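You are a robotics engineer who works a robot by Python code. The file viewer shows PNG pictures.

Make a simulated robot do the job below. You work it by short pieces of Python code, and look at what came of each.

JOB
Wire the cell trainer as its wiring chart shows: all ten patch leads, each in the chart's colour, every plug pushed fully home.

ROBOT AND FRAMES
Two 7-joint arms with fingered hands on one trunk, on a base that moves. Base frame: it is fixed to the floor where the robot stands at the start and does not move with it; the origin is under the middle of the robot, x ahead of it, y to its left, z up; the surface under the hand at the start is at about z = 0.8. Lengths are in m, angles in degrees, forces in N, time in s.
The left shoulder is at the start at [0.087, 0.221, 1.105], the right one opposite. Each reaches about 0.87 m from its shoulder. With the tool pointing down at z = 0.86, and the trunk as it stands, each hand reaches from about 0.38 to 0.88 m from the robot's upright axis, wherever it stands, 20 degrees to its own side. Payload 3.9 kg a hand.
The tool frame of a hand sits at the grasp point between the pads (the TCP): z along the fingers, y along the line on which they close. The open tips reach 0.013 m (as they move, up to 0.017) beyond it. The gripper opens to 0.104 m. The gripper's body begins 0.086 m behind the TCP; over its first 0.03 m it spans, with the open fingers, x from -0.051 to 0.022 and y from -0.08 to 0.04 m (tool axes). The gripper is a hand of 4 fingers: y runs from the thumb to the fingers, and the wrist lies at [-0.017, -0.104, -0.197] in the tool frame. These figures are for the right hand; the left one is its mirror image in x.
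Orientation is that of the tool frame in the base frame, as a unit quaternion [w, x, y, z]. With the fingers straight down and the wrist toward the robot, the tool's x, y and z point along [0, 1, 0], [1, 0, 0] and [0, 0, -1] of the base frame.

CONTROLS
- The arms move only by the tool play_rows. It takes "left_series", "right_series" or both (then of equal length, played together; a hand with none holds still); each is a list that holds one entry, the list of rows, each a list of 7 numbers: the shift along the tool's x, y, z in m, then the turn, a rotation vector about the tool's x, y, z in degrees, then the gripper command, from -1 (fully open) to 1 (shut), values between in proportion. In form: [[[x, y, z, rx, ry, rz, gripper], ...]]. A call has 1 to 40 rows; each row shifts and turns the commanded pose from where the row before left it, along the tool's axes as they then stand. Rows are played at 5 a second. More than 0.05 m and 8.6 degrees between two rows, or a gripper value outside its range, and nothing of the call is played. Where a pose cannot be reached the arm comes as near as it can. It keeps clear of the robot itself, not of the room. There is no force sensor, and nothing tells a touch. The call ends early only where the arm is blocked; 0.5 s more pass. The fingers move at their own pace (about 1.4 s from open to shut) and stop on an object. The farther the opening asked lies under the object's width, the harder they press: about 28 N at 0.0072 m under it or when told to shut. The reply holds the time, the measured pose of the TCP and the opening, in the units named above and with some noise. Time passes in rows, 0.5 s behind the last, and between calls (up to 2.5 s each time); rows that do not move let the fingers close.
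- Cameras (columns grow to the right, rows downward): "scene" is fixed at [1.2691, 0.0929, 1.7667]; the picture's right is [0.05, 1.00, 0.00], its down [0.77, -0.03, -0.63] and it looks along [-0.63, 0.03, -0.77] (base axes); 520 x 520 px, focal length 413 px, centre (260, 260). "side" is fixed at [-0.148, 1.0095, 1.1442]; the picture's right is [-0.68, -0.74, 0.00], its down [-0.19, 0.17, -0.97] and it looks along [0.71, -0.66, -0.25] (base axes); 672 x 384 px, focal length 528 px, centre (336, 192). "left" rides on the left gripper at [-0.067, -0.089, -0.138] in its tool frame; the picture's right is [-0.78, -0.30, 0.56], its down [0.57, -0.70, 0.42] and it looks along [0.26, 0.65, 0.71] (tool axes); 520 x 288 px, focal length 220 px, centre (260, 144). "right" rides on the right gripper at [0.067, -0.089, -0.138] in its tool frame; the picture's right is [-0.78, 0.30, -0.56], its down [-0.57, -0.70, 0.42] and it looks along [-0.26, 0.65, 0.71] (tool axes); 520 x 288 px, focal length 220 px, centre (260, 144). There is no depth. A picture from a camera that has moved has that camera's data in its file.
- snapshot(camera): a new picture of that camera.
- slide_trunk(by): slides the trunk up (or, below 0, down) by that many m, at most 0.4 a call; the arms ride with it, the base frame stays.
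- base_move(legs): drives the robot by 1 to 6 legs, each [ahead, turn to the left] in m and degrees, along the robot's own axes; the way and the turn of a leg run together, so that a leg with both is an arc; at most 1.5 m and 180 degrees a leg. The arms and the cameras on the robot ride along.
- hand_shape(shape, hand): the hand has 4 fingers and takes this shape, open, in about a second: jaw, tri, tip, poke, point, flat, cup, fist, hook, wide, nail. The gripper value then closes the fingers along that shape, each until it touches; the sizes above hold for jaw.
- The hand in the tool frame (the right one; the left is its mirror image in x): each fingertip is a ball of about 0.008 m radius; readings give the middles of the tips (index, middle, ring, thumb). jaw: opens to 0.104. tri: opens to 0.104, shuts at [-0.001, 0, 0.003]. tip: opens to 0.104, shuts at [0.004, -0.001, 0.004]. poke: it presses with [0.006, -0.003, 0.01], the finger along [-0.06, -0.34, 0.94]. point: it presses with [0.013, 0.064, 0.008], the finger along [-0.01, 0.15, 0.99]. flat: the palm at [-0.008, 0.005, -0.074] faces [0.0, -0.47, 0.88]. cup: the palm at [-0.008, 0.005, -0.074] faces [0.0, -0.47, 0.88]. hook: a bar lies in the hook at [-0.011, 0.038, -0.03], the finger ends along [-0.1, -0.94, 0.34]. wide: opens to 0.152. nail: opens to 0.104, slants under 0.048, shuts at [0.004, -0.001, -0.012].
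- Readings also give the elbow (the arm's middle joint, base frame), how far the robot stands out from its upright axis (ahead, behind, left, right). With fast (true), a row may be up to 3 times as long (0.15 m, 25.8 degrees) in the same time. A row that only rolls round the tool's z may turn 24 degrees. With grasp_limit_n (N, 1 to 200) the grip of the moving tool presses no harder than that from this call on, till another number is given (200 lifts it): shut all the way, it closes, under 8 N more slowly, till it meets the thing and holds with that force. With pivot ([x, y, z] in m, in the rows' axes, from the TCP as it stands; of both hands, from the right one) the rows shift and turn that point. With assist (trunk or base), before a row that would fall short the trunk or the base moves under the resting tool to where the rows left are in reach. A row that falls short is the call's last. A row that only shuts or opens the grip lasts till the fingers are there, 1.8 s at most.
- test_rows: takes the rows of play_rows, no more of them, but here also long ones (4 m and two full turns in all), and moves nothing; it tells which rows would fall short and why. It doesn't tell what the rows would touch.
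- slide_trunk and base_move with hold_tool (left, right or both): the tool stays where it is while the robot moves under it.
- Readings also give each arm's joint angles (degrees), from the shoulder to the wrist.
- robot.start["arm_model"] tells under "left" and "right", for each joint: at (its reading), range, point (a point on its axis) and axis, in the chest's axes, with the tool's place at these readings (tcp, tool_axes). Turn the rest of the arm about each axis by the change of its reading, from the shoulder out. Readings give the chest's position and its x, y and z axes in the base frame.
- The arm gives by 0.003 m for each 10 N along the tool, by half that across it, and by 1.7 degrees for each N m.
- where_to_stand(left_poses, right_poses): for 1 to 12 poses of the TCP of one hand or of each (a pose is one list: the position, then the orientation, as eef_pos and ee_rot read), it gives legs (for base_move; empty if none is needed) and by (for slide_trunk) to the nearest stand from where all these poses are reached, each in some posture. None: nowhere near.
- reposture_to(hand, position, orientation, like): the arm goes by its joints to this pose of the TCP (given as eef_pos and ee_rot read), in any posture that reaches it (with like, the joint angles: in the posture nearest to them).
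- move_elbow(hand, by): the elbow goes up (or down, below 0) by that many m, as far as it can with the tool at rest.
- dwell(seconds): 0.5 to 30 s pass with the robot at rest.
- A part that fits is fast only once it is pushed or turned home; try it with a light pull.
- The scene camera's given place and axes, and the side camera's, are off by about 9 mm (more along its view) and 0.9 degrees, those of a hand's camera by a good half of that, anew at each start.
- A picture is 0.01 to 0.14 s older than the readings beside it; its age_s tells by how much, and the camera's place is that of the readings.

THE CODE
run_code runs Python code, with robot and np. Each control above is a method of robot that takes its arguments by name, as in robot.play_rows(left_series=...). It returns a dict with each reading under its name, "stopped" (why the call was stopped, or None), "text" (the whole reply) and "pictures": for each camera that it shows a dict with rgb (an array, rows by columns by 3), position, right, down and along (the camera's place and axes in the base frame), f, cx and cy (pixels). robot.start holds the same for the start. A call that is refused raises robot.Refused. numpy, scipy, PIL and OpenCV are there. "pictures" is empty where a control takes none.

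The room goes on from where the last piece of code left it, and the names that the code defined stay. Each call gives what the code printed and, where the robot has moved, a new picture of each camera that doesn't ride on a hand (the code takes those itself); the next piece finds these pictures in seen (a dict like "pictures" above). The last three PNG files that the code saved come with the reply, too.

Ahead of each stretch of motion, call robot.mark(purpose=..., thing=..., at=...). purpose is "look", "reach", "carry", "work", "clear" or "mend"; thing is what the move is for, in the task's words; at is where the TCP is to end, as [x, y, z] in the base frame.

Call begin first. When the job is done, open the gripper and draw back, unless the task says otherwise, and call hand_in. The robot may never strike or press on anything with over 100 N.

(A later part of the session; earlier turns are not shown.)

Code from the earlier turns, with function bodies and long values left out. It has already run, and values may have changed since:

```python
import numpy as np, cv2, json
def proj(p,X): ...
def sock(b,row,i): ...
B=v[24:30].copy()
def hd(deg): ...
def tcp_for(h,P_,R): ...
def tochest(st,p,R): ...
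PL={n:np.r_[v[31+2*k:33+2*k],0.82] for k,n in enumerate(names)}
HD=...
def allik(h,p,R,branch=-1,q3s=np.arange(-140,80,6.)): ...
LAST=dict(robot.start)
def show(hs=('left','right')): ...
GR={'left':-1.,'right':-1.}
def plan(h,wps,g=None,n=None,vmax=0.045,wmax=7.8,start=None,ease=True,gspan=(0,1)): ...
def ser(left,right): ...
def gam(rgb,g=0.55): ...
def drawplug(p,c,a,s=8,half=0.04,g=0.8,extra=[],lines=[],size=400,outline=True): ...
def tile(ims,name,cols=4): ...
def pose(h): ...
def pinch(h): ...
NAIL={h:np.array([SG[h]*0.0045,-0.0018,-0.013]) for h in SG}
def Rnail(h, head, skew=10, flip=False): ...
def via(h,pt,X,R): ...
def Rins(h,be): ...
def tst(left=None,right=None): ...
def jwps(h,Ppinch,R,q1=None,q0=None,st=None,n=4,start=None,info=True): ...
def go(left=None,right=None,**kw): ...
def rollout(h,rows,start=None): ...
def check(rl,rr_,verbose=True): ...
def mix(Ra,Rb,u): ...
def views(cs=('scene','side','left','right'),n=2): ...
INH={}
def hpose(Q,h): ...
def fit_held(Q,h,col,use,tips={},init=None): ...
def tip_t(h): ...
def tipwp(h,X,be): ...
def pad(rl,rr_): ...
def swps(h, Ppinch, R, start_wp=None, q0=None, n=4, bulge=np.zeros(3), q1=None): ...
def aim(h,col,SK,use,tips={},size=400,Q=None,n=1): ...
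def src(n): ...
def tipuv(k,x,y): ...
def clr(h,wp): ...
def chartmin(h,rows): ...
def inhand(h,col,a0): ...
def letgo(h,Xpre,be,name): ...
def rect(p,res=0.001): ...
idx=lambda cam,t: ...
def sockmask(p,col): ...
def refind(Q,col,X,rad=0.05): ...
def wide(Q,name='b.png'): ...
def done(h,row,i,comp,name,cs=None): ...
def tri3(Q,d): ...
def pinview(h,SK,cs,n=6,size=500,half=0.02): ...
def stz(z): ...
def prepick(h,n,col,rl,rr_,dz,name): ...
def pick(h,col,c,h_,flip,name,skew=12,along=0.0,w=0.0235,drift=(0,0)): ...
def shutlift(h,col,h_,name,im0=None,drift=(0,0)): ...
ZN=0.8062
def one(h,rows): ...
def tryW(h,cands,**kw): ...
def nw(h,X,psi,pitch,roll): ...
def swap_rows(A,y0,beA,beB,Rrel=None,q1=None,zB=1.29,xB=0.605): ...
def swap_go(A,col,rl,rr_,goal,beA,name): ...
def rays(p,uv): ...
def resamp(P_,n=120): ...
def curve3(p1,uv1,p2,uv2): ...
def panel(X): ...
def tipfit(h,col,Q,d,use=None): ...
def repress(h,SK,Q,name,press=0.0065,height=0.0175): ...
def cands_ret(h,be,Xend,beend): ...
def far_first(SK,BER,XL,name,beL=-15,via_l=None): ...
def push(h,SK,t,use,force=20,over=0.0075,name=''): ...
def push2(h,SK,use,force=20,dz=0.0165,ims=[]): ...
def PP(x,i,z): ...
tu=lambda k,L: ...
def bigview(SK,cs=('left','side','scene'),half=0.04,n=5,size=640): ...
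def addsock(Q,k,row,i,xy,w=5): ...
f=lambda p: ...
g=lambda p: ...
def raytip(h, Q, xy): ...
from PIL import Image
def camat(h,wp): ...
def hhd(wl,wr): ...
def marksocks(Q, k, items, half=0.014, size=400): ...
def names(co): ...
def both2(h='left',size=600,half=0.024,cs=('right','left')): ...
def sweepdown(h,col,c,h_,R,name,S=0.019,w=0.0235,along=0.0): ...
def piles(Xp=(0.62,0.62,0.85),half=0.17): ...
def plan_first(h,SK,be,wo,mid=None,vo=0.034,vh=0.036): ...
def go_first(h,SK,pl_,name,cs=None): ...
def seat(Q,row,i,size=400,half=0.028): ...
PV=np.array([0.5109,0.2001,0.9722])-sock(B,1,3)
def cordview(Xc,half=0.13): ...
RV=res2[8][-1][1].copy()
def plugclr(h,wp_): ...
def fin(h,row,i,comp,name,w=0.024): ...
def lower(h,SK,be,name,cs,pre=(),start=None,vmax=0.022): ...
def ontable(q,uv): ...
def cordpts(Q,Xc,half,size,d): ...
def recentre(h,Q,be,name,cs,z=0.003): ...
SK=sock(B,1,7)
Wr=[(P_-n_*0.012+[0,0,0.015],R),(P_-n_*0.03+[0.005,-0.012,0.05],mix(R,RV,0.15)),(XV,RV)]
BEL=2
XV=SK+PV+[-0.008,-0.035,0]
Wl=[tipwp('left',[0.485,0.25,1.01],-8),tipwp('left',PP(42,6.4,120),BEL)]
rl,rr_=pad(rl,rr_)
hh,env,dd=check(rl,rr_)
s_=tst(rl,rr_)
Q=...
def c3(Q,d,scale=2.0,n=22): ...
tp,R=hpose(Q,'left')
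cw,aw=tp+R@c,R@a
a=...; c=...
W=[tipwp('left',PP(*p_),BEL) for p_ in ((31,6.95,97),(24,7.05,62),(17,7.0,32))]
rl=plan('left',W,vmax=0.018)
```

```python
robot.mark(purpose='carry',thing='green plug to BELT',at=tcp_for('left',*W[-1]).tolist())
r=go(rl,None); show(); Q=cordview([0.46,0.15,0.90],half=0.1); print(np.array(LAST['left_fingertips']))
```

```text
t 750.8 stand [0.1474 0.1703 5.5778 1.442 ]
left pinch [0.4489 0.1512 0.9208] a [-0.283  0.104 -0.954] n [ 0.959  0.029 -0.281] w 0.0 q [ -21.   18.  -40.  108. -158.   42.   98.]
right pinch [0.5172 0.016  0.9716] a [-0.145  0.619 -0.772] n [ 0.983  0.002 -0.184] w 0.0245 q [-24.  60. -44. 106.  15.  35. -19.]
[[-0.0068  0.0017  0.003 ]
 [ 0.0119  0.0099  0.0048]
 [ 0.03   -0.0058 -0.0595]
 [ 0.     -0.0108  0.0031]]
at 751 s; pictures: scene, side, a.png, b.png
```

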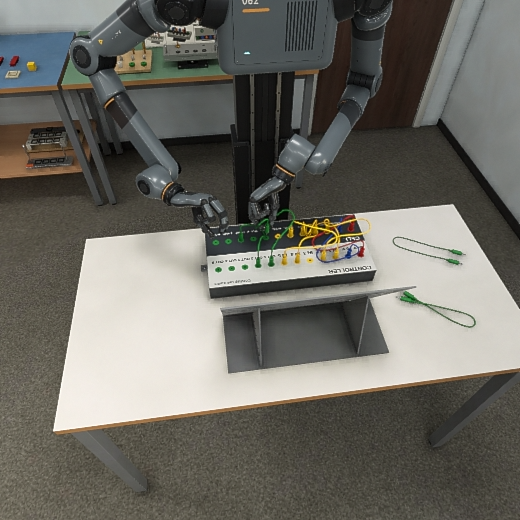

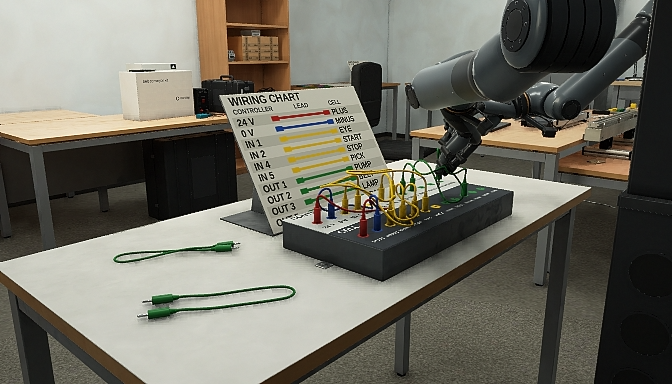

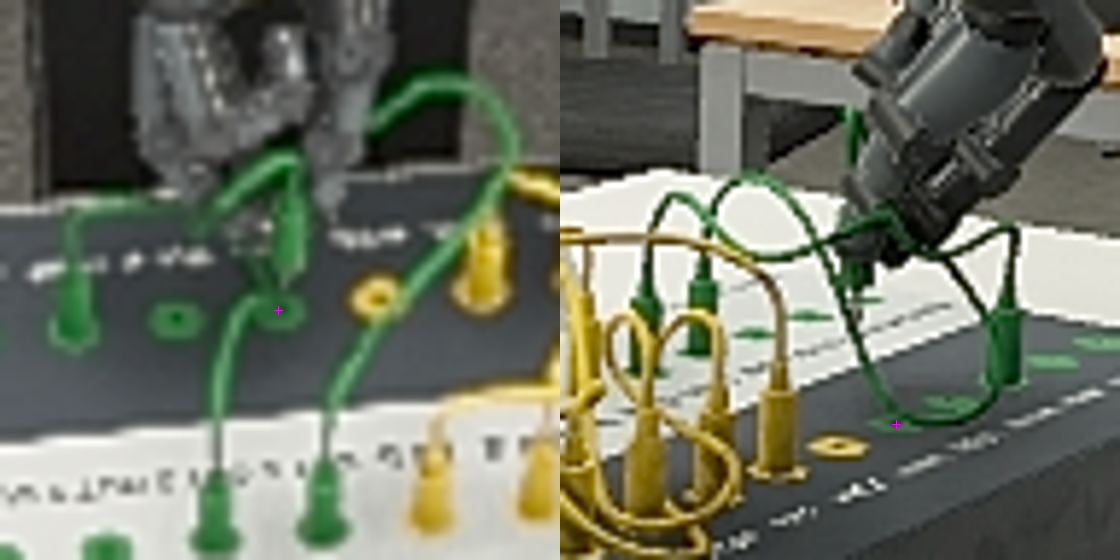

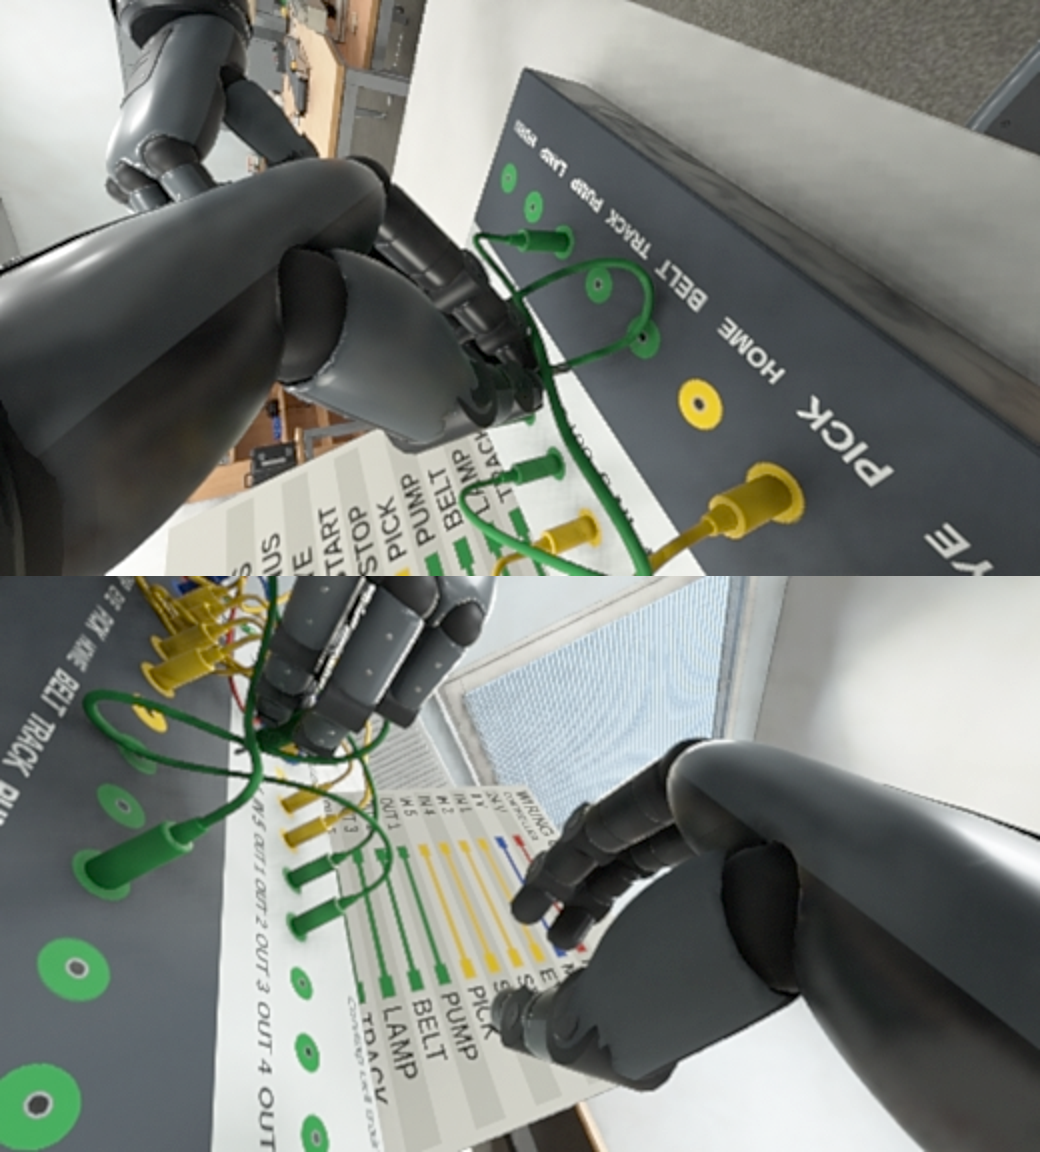

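```python
tile([np.array(Image.fromarray(gam(Q['left']['rgb'],0.55)).crop((220,100,360,240)).resize((840,840),Image.BICUBIC)),np.array(Image.fromarray(gam(Q['right']['rgb'],0.55)).crop((30,20,210,200)).resize((840,840),Image.BICUBIC))],'a.png')
tp,R=hpose(Q,'left'); print('tip',panel(tp+R@tip_t('left')),'fingers',panel(tp+np.array(LAST['left_fingertips'])@R.T))
```

```text
tip [[17.5  7.  32.6]] fingers [[  6.2   7.1  60.9]
 [ 22.2   7.3  68.2]
 [  4.8   7.1 133.8]
 [ 13.1   6.8  65.7]]
at 751 s; pictures: a.png
```

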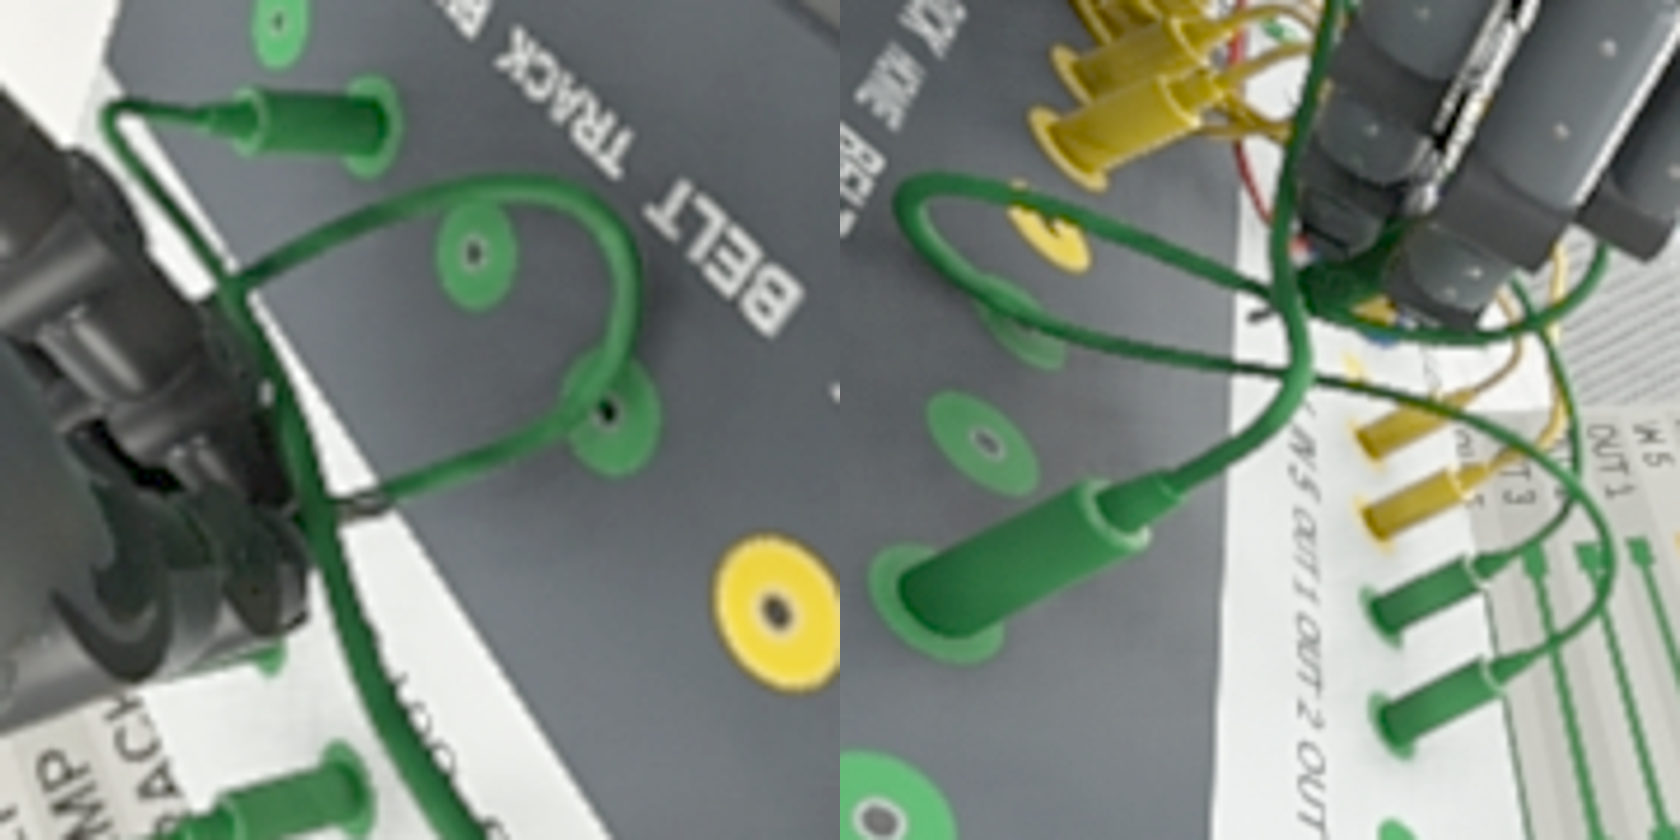

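```python
def c3b(Q,L,R_,n=24):
    UL=np.array(L,float)/6+[220,100]; UR=(np.array(R_,float)-[840,0])/(840/180)+[30,20]
    C3=curve3(Q['left'],UL,Q['right'],UR)
    for X_ in C3[::max(1,len(C3)//n)]: print(panel(X_[:3])[0],round(X_[3]*1000,1))
    return C3
CN=c3b(Q,[(235,295),(310,245),(400,205),(500,183),(570,195),(615,245),(628,310),(605,380),(560,420),(480,460),(400,495),(340,510)],
 [(1300,308),(1220,277),(1120,232),(1020,195),(950,182),(912,195),(915,235),(960,280),(1030,320),(1120,348),(1220,366),(1310,380)])
```

```text
[ 2.4  7.8 51. ] 2.9
[ 0.1  7.8 50.1] 0.2
[-4.4  7.8 47. ] 0.1
[-8.7  7.8 43.9] 0.5
[-12.3   7.8  41.6] 0.1
[-16.4   7.7  38.4] 0.4
[-19.4   7.7  35.8] 0.2
[-22.8   7.6  32.4] 0.1
[-25.9   7.6  28.7] 0.4
[-28.3   7.5  24.8] 0.2
[-29.5   7.5  20.1] 0.4
[-29.7   7.4  15.2] 0.4
[-27.9   7.3  10.9] 0.1
[-23.3   7.3   5.7] 0.3
[-18.5   7.2   2.8] 0.3
[-13.5   7.1   1.4] 0.5
[-7.6  7.1  1.2] 0.3
[-2.3  7.1  2.1] 0.4
[2.8 7.1 4.8] 0.1
[7.2 7.1 8.1] 0.1
[11.2  7.1 12. ] 0.0
[14.9  7.1 16.2] 0.3
[18.6  7.1 20.5] 0.7
[22.   7.2 24.9] 0.1
[25.2  7.2 29.3] 0.3
[27.5  7.2 33. ] 1.9
at 751 s; pictures: none, as the robot has not moved
```

```python
W=[tipwp('left',PP(*p_),BEL) for p_ in ((12,7.36,27),(9,7.38,8))]
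print([plugclr('left',w_)[:1] for w_ in W],plugclr('left',tipwp('left',PP(6,6.5,5),BEL))[:1])
rl=plan('left',W,vmax=0.012); print(check(rl,[])[:2])
robot.mark(purpose='mend',thing='brush the green cord off BELT with the pin',at=tcp_for('left',*W[-1]).tolist())
r=go(rl,None); show()
def twoview(n=3):
    Q=views(('left','right','side'),n=n); tile([np.array(Image.fromarray(gam(Q['left']['rgb'],0.55)).crop((220,100,360,240)).resize((840,840),Image.BICUBIC)),np.array(Image.fromarray(gam(Q['right']['rgb'],0.55)).crop((30,20,210,200)).resize((840,840),Image.BICUBIC))],'a.png')
    tp,R=hpose(Q,'left'); print('tip',panel(tp+R@tip_t('left')),np.array(LAST['left_fingertips'])[[0,1,3]].tolist()); return Q
Q=twoview()
```

```text
[[(0.025, 1, (1, 9))], [(0.008, 1, (1, 9))]] [(0.019, 3, (1, 5))]
rows 5 hand-hand min 0.047 env min 0.023 tcp dist 0.154..0.162 end 0.162
(np.float64(0.04676056173783514), np.float64(0.02262157411034828))
t 752.2 stand [0.1475 0.1701 5.5778 1.4427]
left pinch [0.4388 0.1339 0.8922] a [-0.292  0.099 -0.951] n [ 0.956  0.036 -0.29 ] w 0.0 q [ -21.   16.  -42.  102. -161.   38.   99.]
right pinch [0.5172 0.0159 0.9717] a [-0.145  0.619 -0.772] n [ 0.983  0.002 -0.184] w 0.0245 q [-24.  60. -44. 106.  15.  35. -19.]
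tip [[6.3 7.4 4.9]] [[-0.0068, 0.0017, 0.003], [0.0119, 0.0099, 0.0048], [0.0, -0.0108, 0.0031]]
at 752 s; pictures: scene, side, a.png
```

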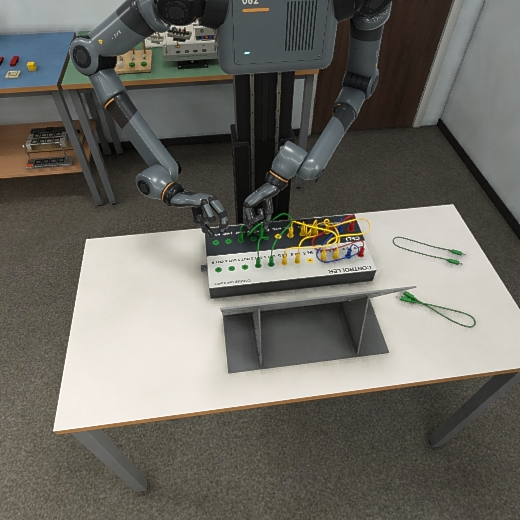

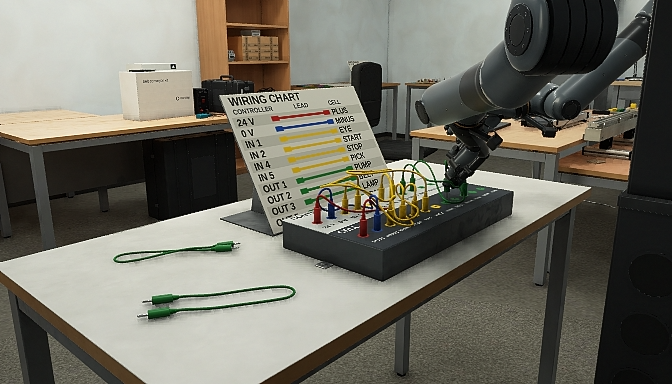

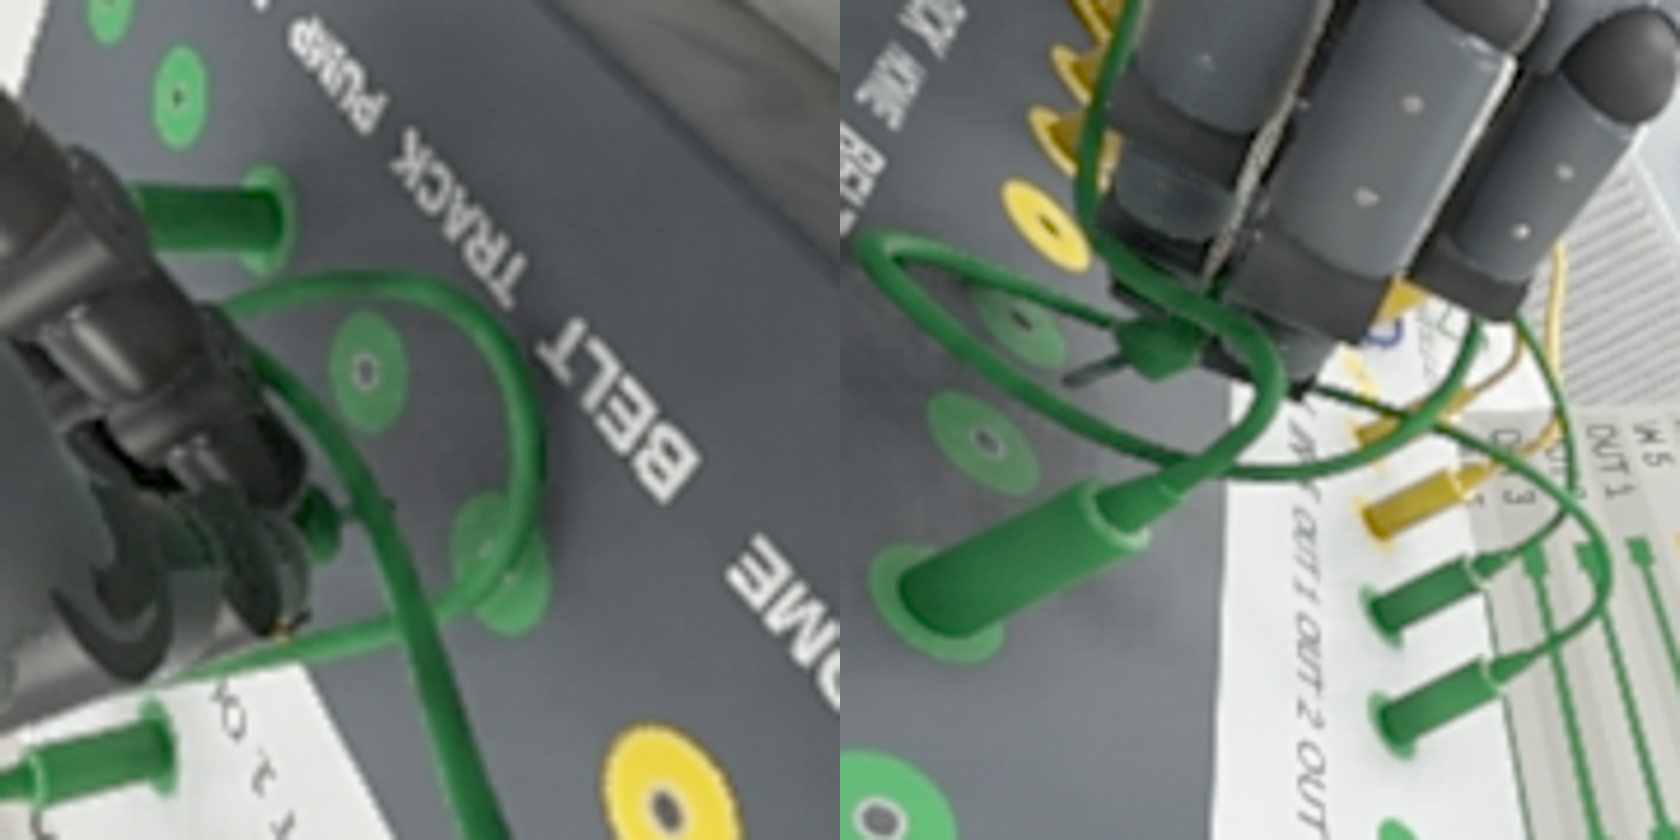

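```python
CN=c3b(Q,[(220,310),(300,285),(380,280),(460,305),(515,380),(533,470),(510,550),(450,605),(380,635),(300,655),(200,677)],
 [(1260,477),(1180,455),(1100,420),(1000,360),(920,300),(868,260),(890,242),(950,260),(1030,292),(1110,325),(1200,355)],n=30)
print(np.array([proj(Q['left'],PP(0,i,z_)) for i,z_ in ((7,0),(6.7,10),(6.7,20))]).round(1))
```

```text
[ 1.3  8.4 18.8] 22.8
[ 0.8  8.4 19.2] 18.0
[ 0.2  8.4 19.9] 13.4
[-0.7  8.4 20.6] 9.0
[-1.7  8.4 21.6] 4.9
[-2.8  8.3 22.6] 0.9
[-6.   8.3 21. ] 0.4
[-9.2  8.2 19.6] 0.1
[-12.7   8.2  17.4] 0.2
[-15.9   8.1  15.4] 0.3
[-19.    8.   13.4] 0.3
[-22.    7.9  11.6] 0.2
[-24.6   7.8   9. ] 0.4
[-25.9   7.7   6.2] 0.2
[-26.5   7.6   4.6] 0.0
[-25.5   7.5   3. ] 0.1
[-24.3   7.3   3.2] 0.3
[-21.7   7.2   2.5] 0.5
[-18.4   7.1   1.8] 0.5
[-14.7   7.    1.8] 0.0
[-10.2   7.    2.4] 0.3
[-5.8  6.9  3.5] 0.3
[-1.2  6.9  5.4] 0.4
[2.7 6.9 7.2] 0.3
[7.  6.9 9.8] 0.3
[11.   7.  12.9] 0.5
[14.5  7.  16.3] 0.1
[17.9  7.1 19.7] 0.6
[20.4  7.1 23.9] 3.1
[22.5  7.1 28.3] 7.8
[24.4  7.2 32.9] 12.5
[[303.  193.8]
 [301.6 207.1]
 [291.8 209.2]]
at 752 s; pictures: none, as the robot has not moved
```

```python
W=[tipwp('left',PP(*p_),BEL) for p_ in ((5,7.0,4),(4,6.42,4),(1,6.8,5),(0,7,5))]
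st_=hpose(Q,'left'); rl=plan('left',W[:2],vmax=0.009,start=st_,ease=False); rl+=[[0,0,0,0,0,0,1.0]]; rl+=plan('left',W[2:],vmax=0.009,start=rollout('left',rl,st_)[-1],ease=False); print(len(rl),tst(rl,None))
robot.mark(purpose='mend',thing='brush the green cord off BELT with the pin',at=tcp_for('left',*W[-1]).tolist())
r=go(rl,None); show(); Q=twoview()
```

```text
9 ok
t 754.3 stand [0.1476 0.1703 5.5778 1.4425]
left pinch [0.4314 0.1506 0.8946] a [-0.282  0.109 -0.953] n [ 0.959  0.03  -0.28 ] w 0.0 q [ -22.   19.  -42.  104. -159.   37.   99.]
right pinch [0.5173 0.0161 0.9716] a [-0.145  0.619 -0.772] n [ 0.983  0.001 -0.184] w 0.0245 q [-24.  60. -44. 106.  15.  35. -19.]
tip [[0.8 7.  5.1]] [[-0.0068, 0.0017, 0.003], [0.0119, 0.0099, 0.0048], [0.0, -0.0108, 0.0031]]
at 754 s; pictures: scene, side, a.png
```

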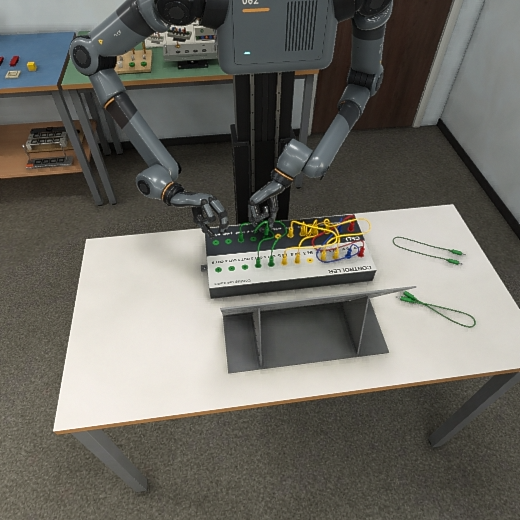

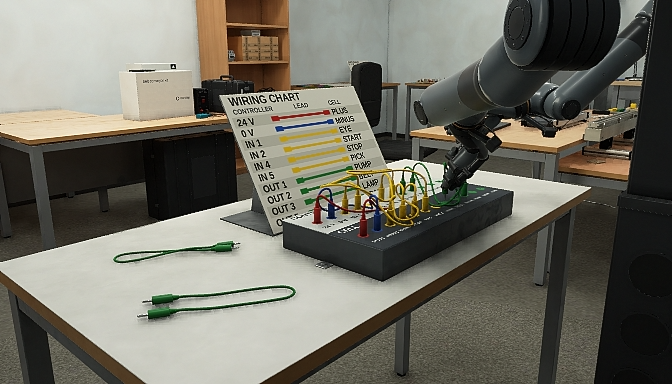

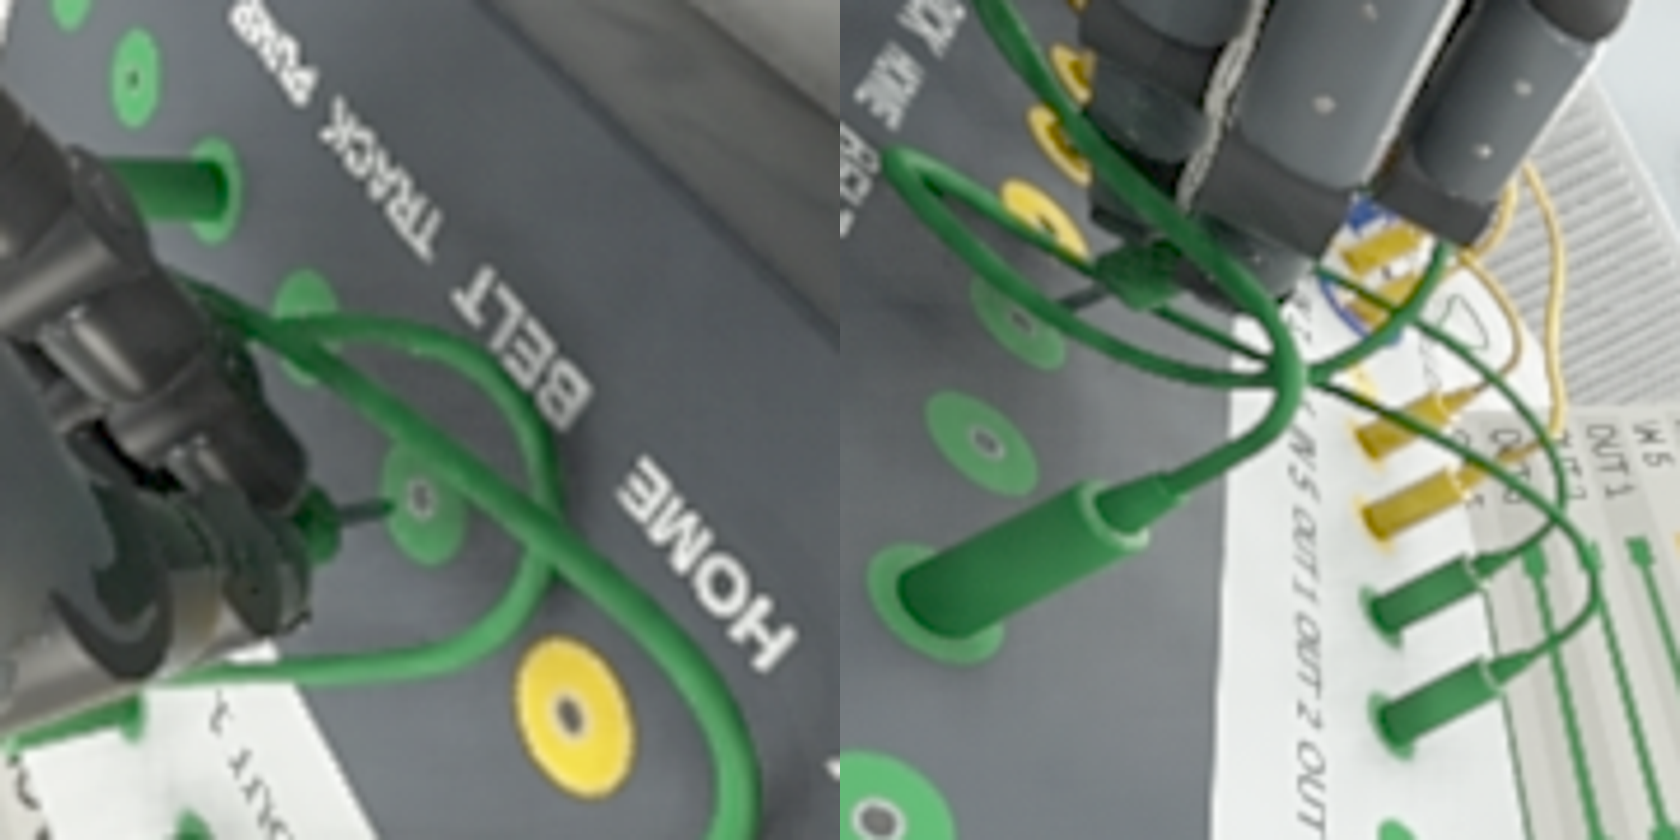

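```python
Q=pinview('left',SK,('left','right','side'),n=4,size=560,half=0.02); print(len(Q['left']['src']['socks']),len(Q['right']['src']['socks']))
```

```text
3 3
at 754 s; pictures: a.png
```

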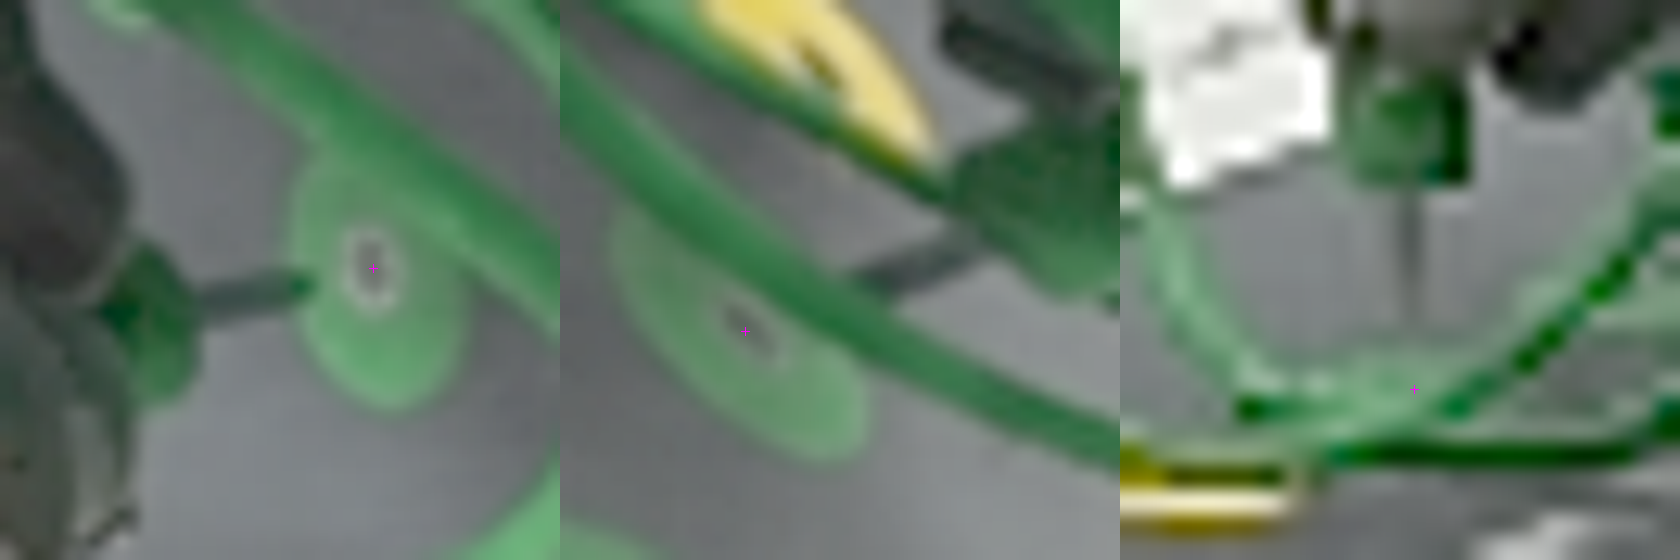

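```python
addsock(Q,'left',1,7,(372,268)); addsock(Q,'right',1,7,(748,328))
c,a,t=tipfit('left','g',Q,{'left':(313,286),'right':(815,302),'side':(1410,327)},['left','side'])
if np.linalg.norm((t-SK)[:2])<0.0025 and -a[2]>0.995:
    Q,comp=push('left',SK,t,['left','right'],name='green plug into BELT'); print(comp)
    tp,R=hpose(Q,'left'); print((tp+R@tip_t('left')-SK)*1000)
```

```text
reg left 8 [-0.6 -0.5 -2.4] [-0.02  0.03 -0.  ] rms 0.05
reg right 8 [-1.  -0.7  0. ] [-0.08 -0.14  0.03] rms 0.05
left c [ 0.3 -0.6  8.5] alpha 62.6 ay 6.8 grip above base 18.7 tip [-12.4   2.7  33. ] a_w [ 0.073 -0.006 -0.997]
tip - socket [0.5 0.2 4.9] by tips alone [0.5 0.2 4.9] [ 0.25 -0.28  0.39 -0.02  0.05  0.33]
finger shift 0.0007
tip by hand pose [-0.8 -0.6 -3.8]
[[-0.0072, -0.0001, 0.0028], [0.0111, 0.0091, 0.0041], [0.0004, -0.0089, 0.002]]
moved [ -0.6  -1.2 -12.6] of 0.0165
0.003881308861488672
[ -1.0154  -1.8759 -15.0982]
at 758 s; pictures: scene, side, b.png, a.png
```

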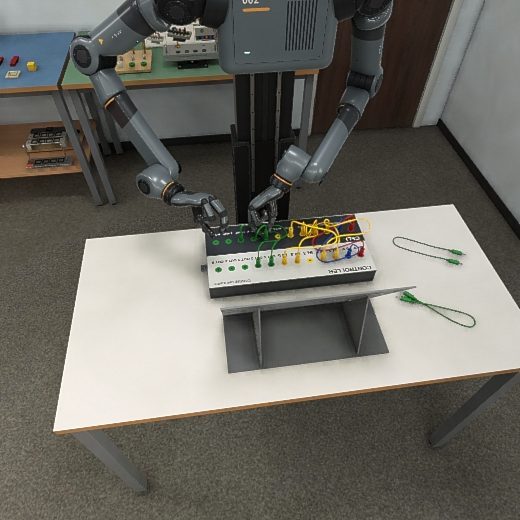

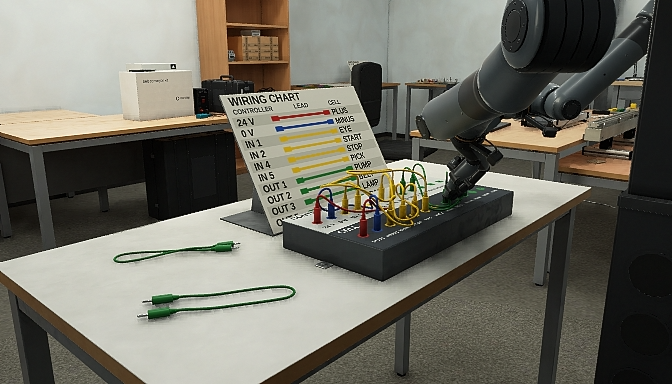

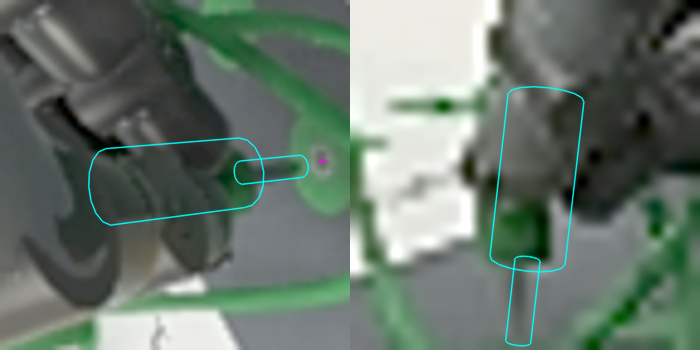

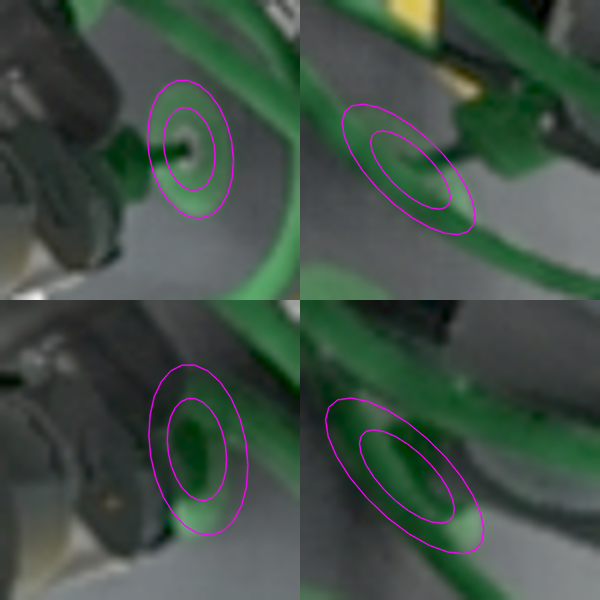

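```python
Q=fin('left',1,7,0.0045,'green plug in BELT',w=0.022)
```

```text
rose [0.4 1.9 1.8] 0.0228
t 760.0 stand [0.1478 0.1721 5.5778 1.442 ]
left pinch [0.4295 0.1499 0.8739] a [-0.281  0.11  -0.953] n [ 0.96  0.03 -0.28] w 0.0228 q [ -20.   18.  -42.  100. -158.   34.   97.]
right pinch [0.5149 0.015  0.9718] a [-0.145  0.619 -0.772] n [ 0.983  0.001 -0.183] w 0.0245 q [-24.  60. -44. 106.  15.  35. -19.]
at 760 s; pictures: scene, side, a.png
```

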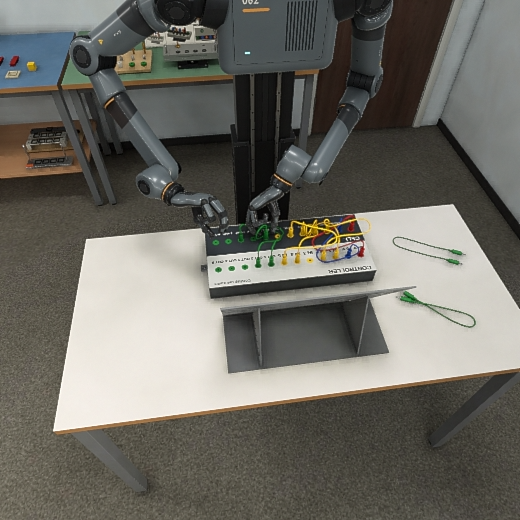

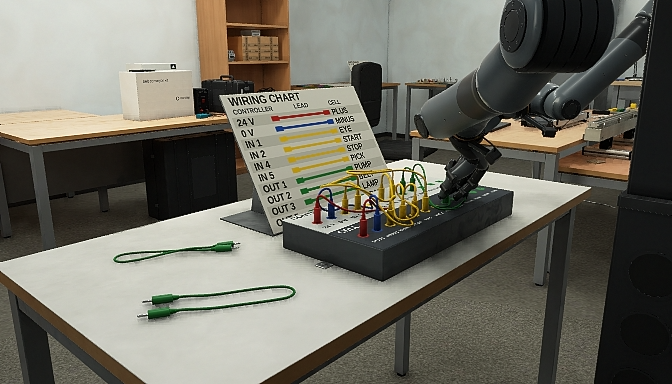

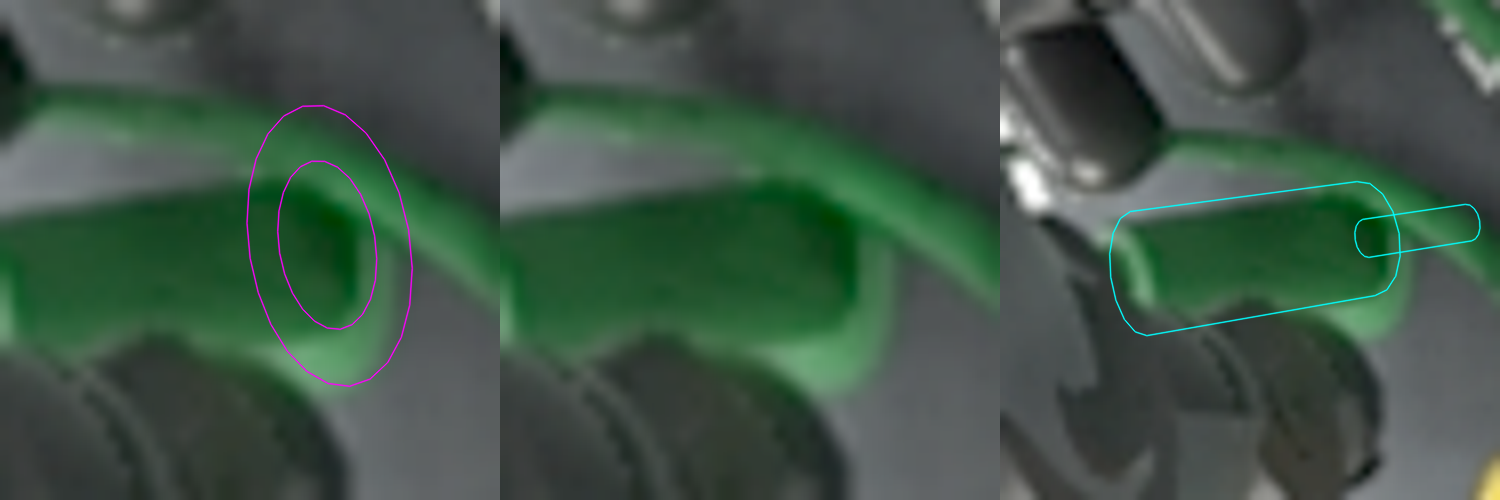

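```python
P_=pinch('left'); R=pose('left')[1]; n_=hd(BEL)
wh=via('left',NAIL['left'],PL['gB1']+[0,0,0.045],Rnail('left',HD['gB1'],-8))
for z_ in (1.33,1.37,1.40):
    qs,m=allik('left',*tochest(stz(z_),tcp_for('left',*via('left',NAIL['left'],np.r_[PL['gB1'][:2],ZN],wh[1])),wh[1]),-1,q3s=np.arange(-140,80,4.)); i_=np.argmax(np.minimum(m,qs[:,3]-15)) if len(qs) else None; print(z_,-1,None if i_ is None else (qs[i_].round(),m[i_].round()))
    qs,m=allik('left',*tochest(stz(z_),tcp_for('left',*via('left',NAIL['left'],np.r_[PL['gB1'][:2],ZN],wh[1])),wh[1]),1,q3s=np.arange(-140,80,4.)); i_=np.argmax(np.minimum(m,qs[:,3]-15)) if len(qs) else None; print(z_,1,None if i_ is None else (qs[i_].round(),m[i_].round()))
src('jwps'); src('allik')
```

```text
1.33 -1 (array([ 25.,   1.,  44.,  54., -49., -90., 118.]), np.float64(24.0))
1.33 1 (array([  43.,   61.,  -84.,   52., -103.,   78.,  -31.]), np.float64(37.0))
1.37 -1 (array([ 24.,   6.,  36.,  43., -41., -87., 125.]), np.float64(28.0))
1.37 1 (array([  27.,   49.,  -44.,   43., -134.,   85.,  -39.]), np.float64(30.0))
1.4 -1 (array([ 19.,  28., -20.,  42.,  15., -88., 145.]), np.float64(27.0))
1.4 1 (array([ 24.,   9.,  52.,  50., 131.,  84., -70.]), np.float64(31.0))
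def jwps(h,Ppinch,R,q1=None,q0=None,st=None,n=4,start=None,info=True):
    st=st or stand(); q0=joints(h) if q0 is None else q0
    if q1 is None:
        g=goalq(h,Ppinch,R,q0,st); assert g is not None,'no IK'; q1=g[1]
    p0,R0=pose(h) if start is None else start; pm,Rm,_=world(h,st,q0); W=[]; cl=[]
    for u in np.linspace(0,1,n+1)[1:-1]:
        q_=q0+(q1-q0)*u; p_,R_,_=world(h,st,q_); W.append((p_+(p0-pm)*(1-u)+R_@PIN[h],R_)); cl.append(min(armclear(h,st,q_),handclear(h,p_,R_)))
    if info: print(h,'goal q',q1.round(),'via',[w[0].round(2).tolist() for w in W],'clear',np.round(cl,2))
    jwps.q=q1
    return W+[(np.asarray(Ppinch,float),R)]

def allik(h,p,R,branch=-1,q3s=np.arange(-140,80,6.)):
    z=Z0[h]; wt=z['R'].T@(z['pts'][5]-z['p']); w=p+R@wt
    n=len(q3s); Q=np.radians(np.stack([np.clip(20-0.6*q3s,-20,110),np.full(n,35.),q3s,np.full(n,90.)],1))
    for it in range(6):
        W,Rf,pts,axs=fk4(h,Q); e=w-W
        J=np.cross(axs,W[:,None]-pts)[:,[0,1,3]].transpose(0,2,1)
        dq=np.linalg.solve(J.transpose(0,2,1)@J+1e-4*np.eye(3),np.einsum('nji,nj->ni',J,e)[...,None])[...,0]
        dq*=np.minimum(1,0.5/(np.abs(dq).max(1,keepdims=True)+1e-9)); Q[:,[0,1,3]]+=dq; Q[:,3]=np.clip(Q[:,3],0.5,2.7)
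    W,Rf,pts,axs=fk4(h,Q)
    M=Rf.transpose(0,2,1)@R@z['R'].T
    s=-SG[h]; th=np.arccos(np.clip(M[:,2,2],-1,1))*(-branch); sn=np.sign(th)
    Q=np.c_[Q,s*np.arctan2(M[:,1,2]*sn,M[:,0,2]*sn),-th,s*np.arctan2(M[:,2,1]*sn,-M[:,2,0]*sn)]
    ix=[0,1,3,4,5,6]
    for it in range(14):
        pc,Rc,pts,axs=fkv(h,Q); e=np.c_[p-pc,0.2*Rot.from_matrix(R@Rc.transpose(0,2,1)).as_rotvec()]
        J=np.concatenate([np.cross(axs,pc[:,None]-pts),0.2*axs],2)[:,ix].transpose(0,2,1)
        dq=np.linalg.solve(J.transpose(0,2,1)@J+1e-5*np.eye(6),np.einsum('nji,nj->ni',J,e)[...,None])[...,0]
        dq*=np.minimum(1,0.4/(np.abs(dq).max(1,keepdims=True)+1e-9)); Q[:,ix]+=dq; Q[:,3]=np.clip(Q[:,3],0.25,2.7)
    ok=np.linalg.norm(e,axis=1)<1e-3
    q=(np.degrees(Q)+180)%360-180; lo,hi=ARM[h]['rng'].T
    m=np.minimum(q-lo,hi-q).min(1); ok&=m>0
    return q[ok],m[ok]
at 760 s; pictures: none, as the robot has not moved
```

```python
q1=np.array([35,57,-64,52,-118,82,-35.]); zt=R[:,2]
Wj=jwps('left',wh[0]+[0,0,0.10],wh[1],q1=q1,n=5,info=True)
Wl=[(P_-zt*0.015-n_*0.003,R),(P_-zt*0.055-n_*0.012,R),(P_-zt*0.10-n_*0.005+[0,0.025,0],mix(R,Wj[0][1],0.25)),(np.array([0.42,0.26,1.03]),Wj[0][1])]
rl=plan('left',Wl,vmax=0.026); print(check(rl,[])[:2],tst(rl,None))
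robot.mark(purpose='clear',thing='green plug in BELT',at=tcp_for('left',*Wl[-1]).tolist())
r=go(rl,None); show(); SK=sock(B,1,8); Q=cordview([0.46,0.12,0.89],half=0.11)
```

```text
left goal q [  35.   57.  -64.   52. -118.   82.  -35.] via [[0.42, 0.22, 0.81], [0.43, 0.33, 0.77], [0.46, 0.46, 0.76], [0.5, 0.59, 0.81]] clear [-0.05 -0.09 -0.08 -0.03]
rows 11 hand-hand min 0.083 env min 0.013 tcp dist 0.186..0.272 end 0.272
(np.float64(0.08317144312207533), np.float64(0.012824121961279595)) ok
t 762.7 stand [0.1478 0.1721 5.5778 1.4423]
left pinch [0.4222 0.261  1.0292] a [-0.101  0.522 -0.847] n [ 0.873 -0.362 -0.327] w 0.0219 q [ -21.   32.  -28.  134. -147.   78.   74.]
right pinch [0.5149 0.0151 0.9717] a [-0.145  0.619 -0.772] n [ 0.983  0.001 -0.183] w 0.0245 q [-24.  60. -44. 106.  15.  35. -19.]
at 763 s; pictures: scene, side, a.png, b.png
```

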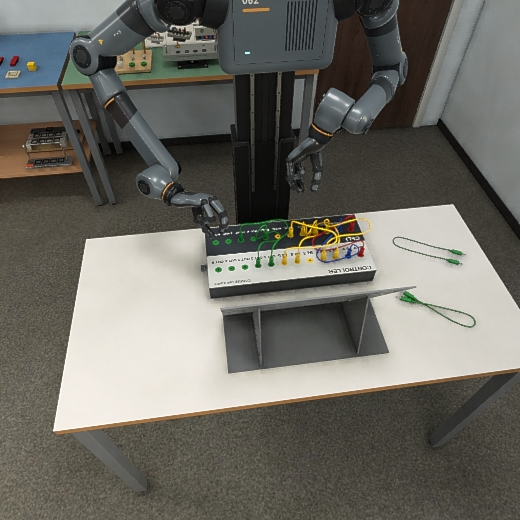

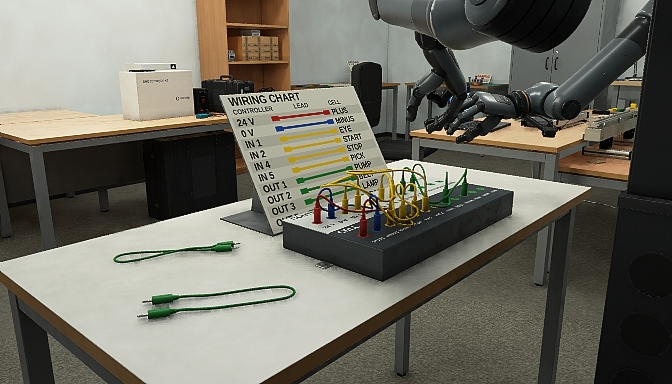

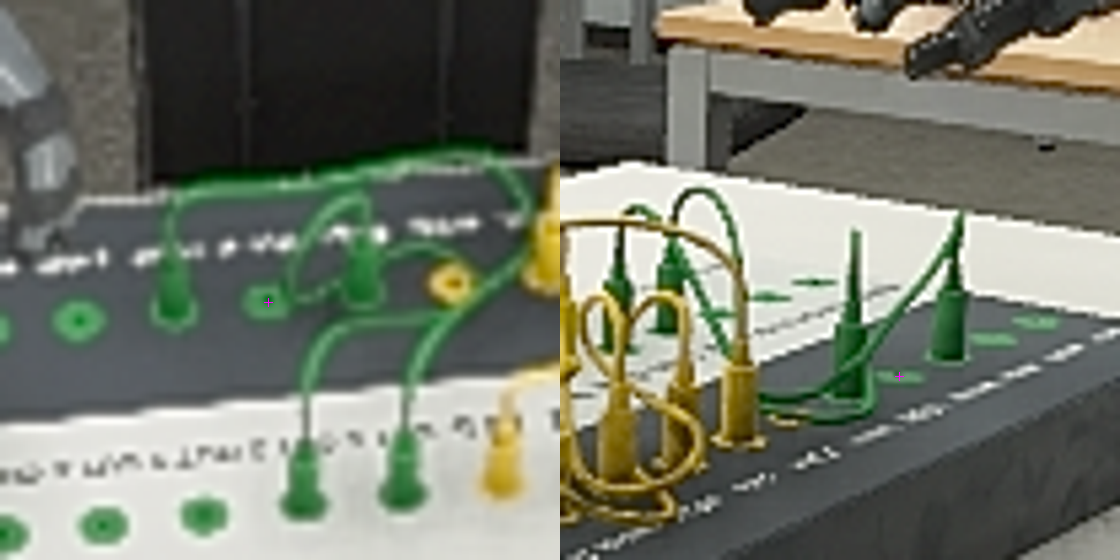

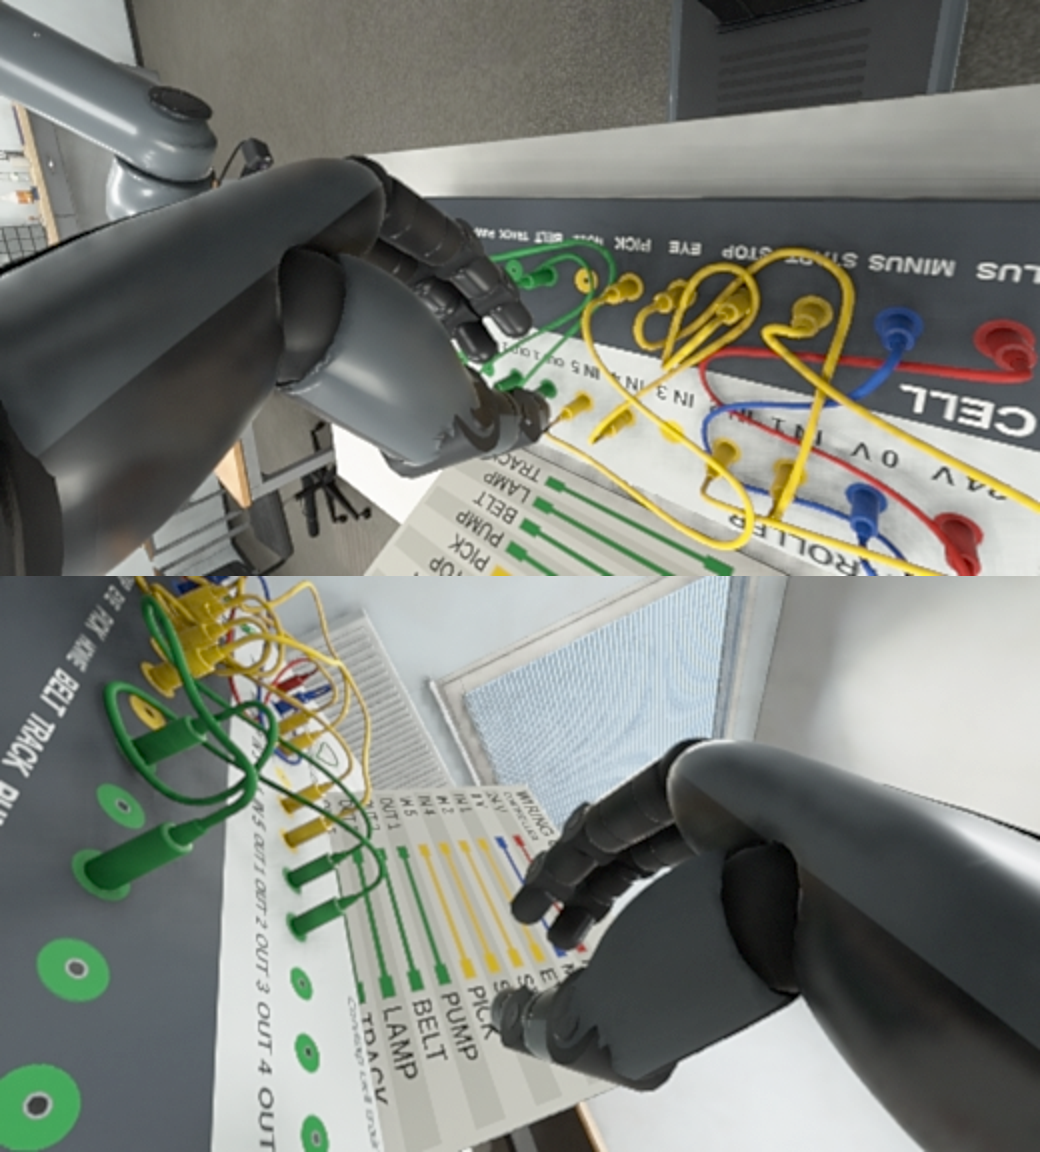

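```python
DZ=-0.10
wh=via('left',NAIL['left'],PL['gB1']+[0,0,0.045-DZ],Rnail('left',HD['gB1'],-6))
Wl=swps('left',*wh,n=5,bulge=np.array([0.0,0.0,0.035]),q1=q1)
Wr=[(np.array([0.525,0.05,1.05]),mix(pose('right')[1],Rins('right',25),0.45)),(np.array([0.54,0.11,1.13]),Rins('right',25))]
rl=plan('left',Wl,vmax=0.04,wmax=8); rr_=plan('right',Wr,vmax=0.025); rr_=[[0,0,0,0,0,0,GR['right']]]*3+rr_; rl,rr_=pad(rl,rr_)
print(check(rl,rr_)[:2],robot.test_rows(**ser(rl,rr_))['text'][-900:]); print([np.round(p_,3).tolist() for p_,_ in rollout('left',rl)][::2])
```

```text
left goal q [  35.   57.  -64.   52. -118.   82.  -35.]
rows 16 hand-hand min 0.176 env min 0.097 tcp dist 0.285..0.647 end 0.647
(np.float64(0.1760651496548238), np.float64(0.09732383717777524)) every row is in reach
left fingertips at the last pose, as now bent (base frame): [[0.492, 0.739, 0.934], [0.484, 0.722, 0.934], [0.496, 0.693, 0.992], [0.522, 0.713, 0.935]]
right fingertips at the last pose, as now bent (base frame): [[0.527, 0.124, 1.122], [0.539, 0.13, 1.136], [0.523, 0.093, 1.19], [0.549, 0.09, 1.129]]
[[0.422, 0.277, 1.034], [0.432, 0.329, 1.036], [0.442, 0.384, 1.035], [0.454, 0.444, 1.029], [0.467, 0.513, 1.017], [0.481, 0.585, 0.997], [0.494, 0.655, 0.971], [0.505, 0.712, 0.945]]
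at 763 s; pictures: scene, side
```

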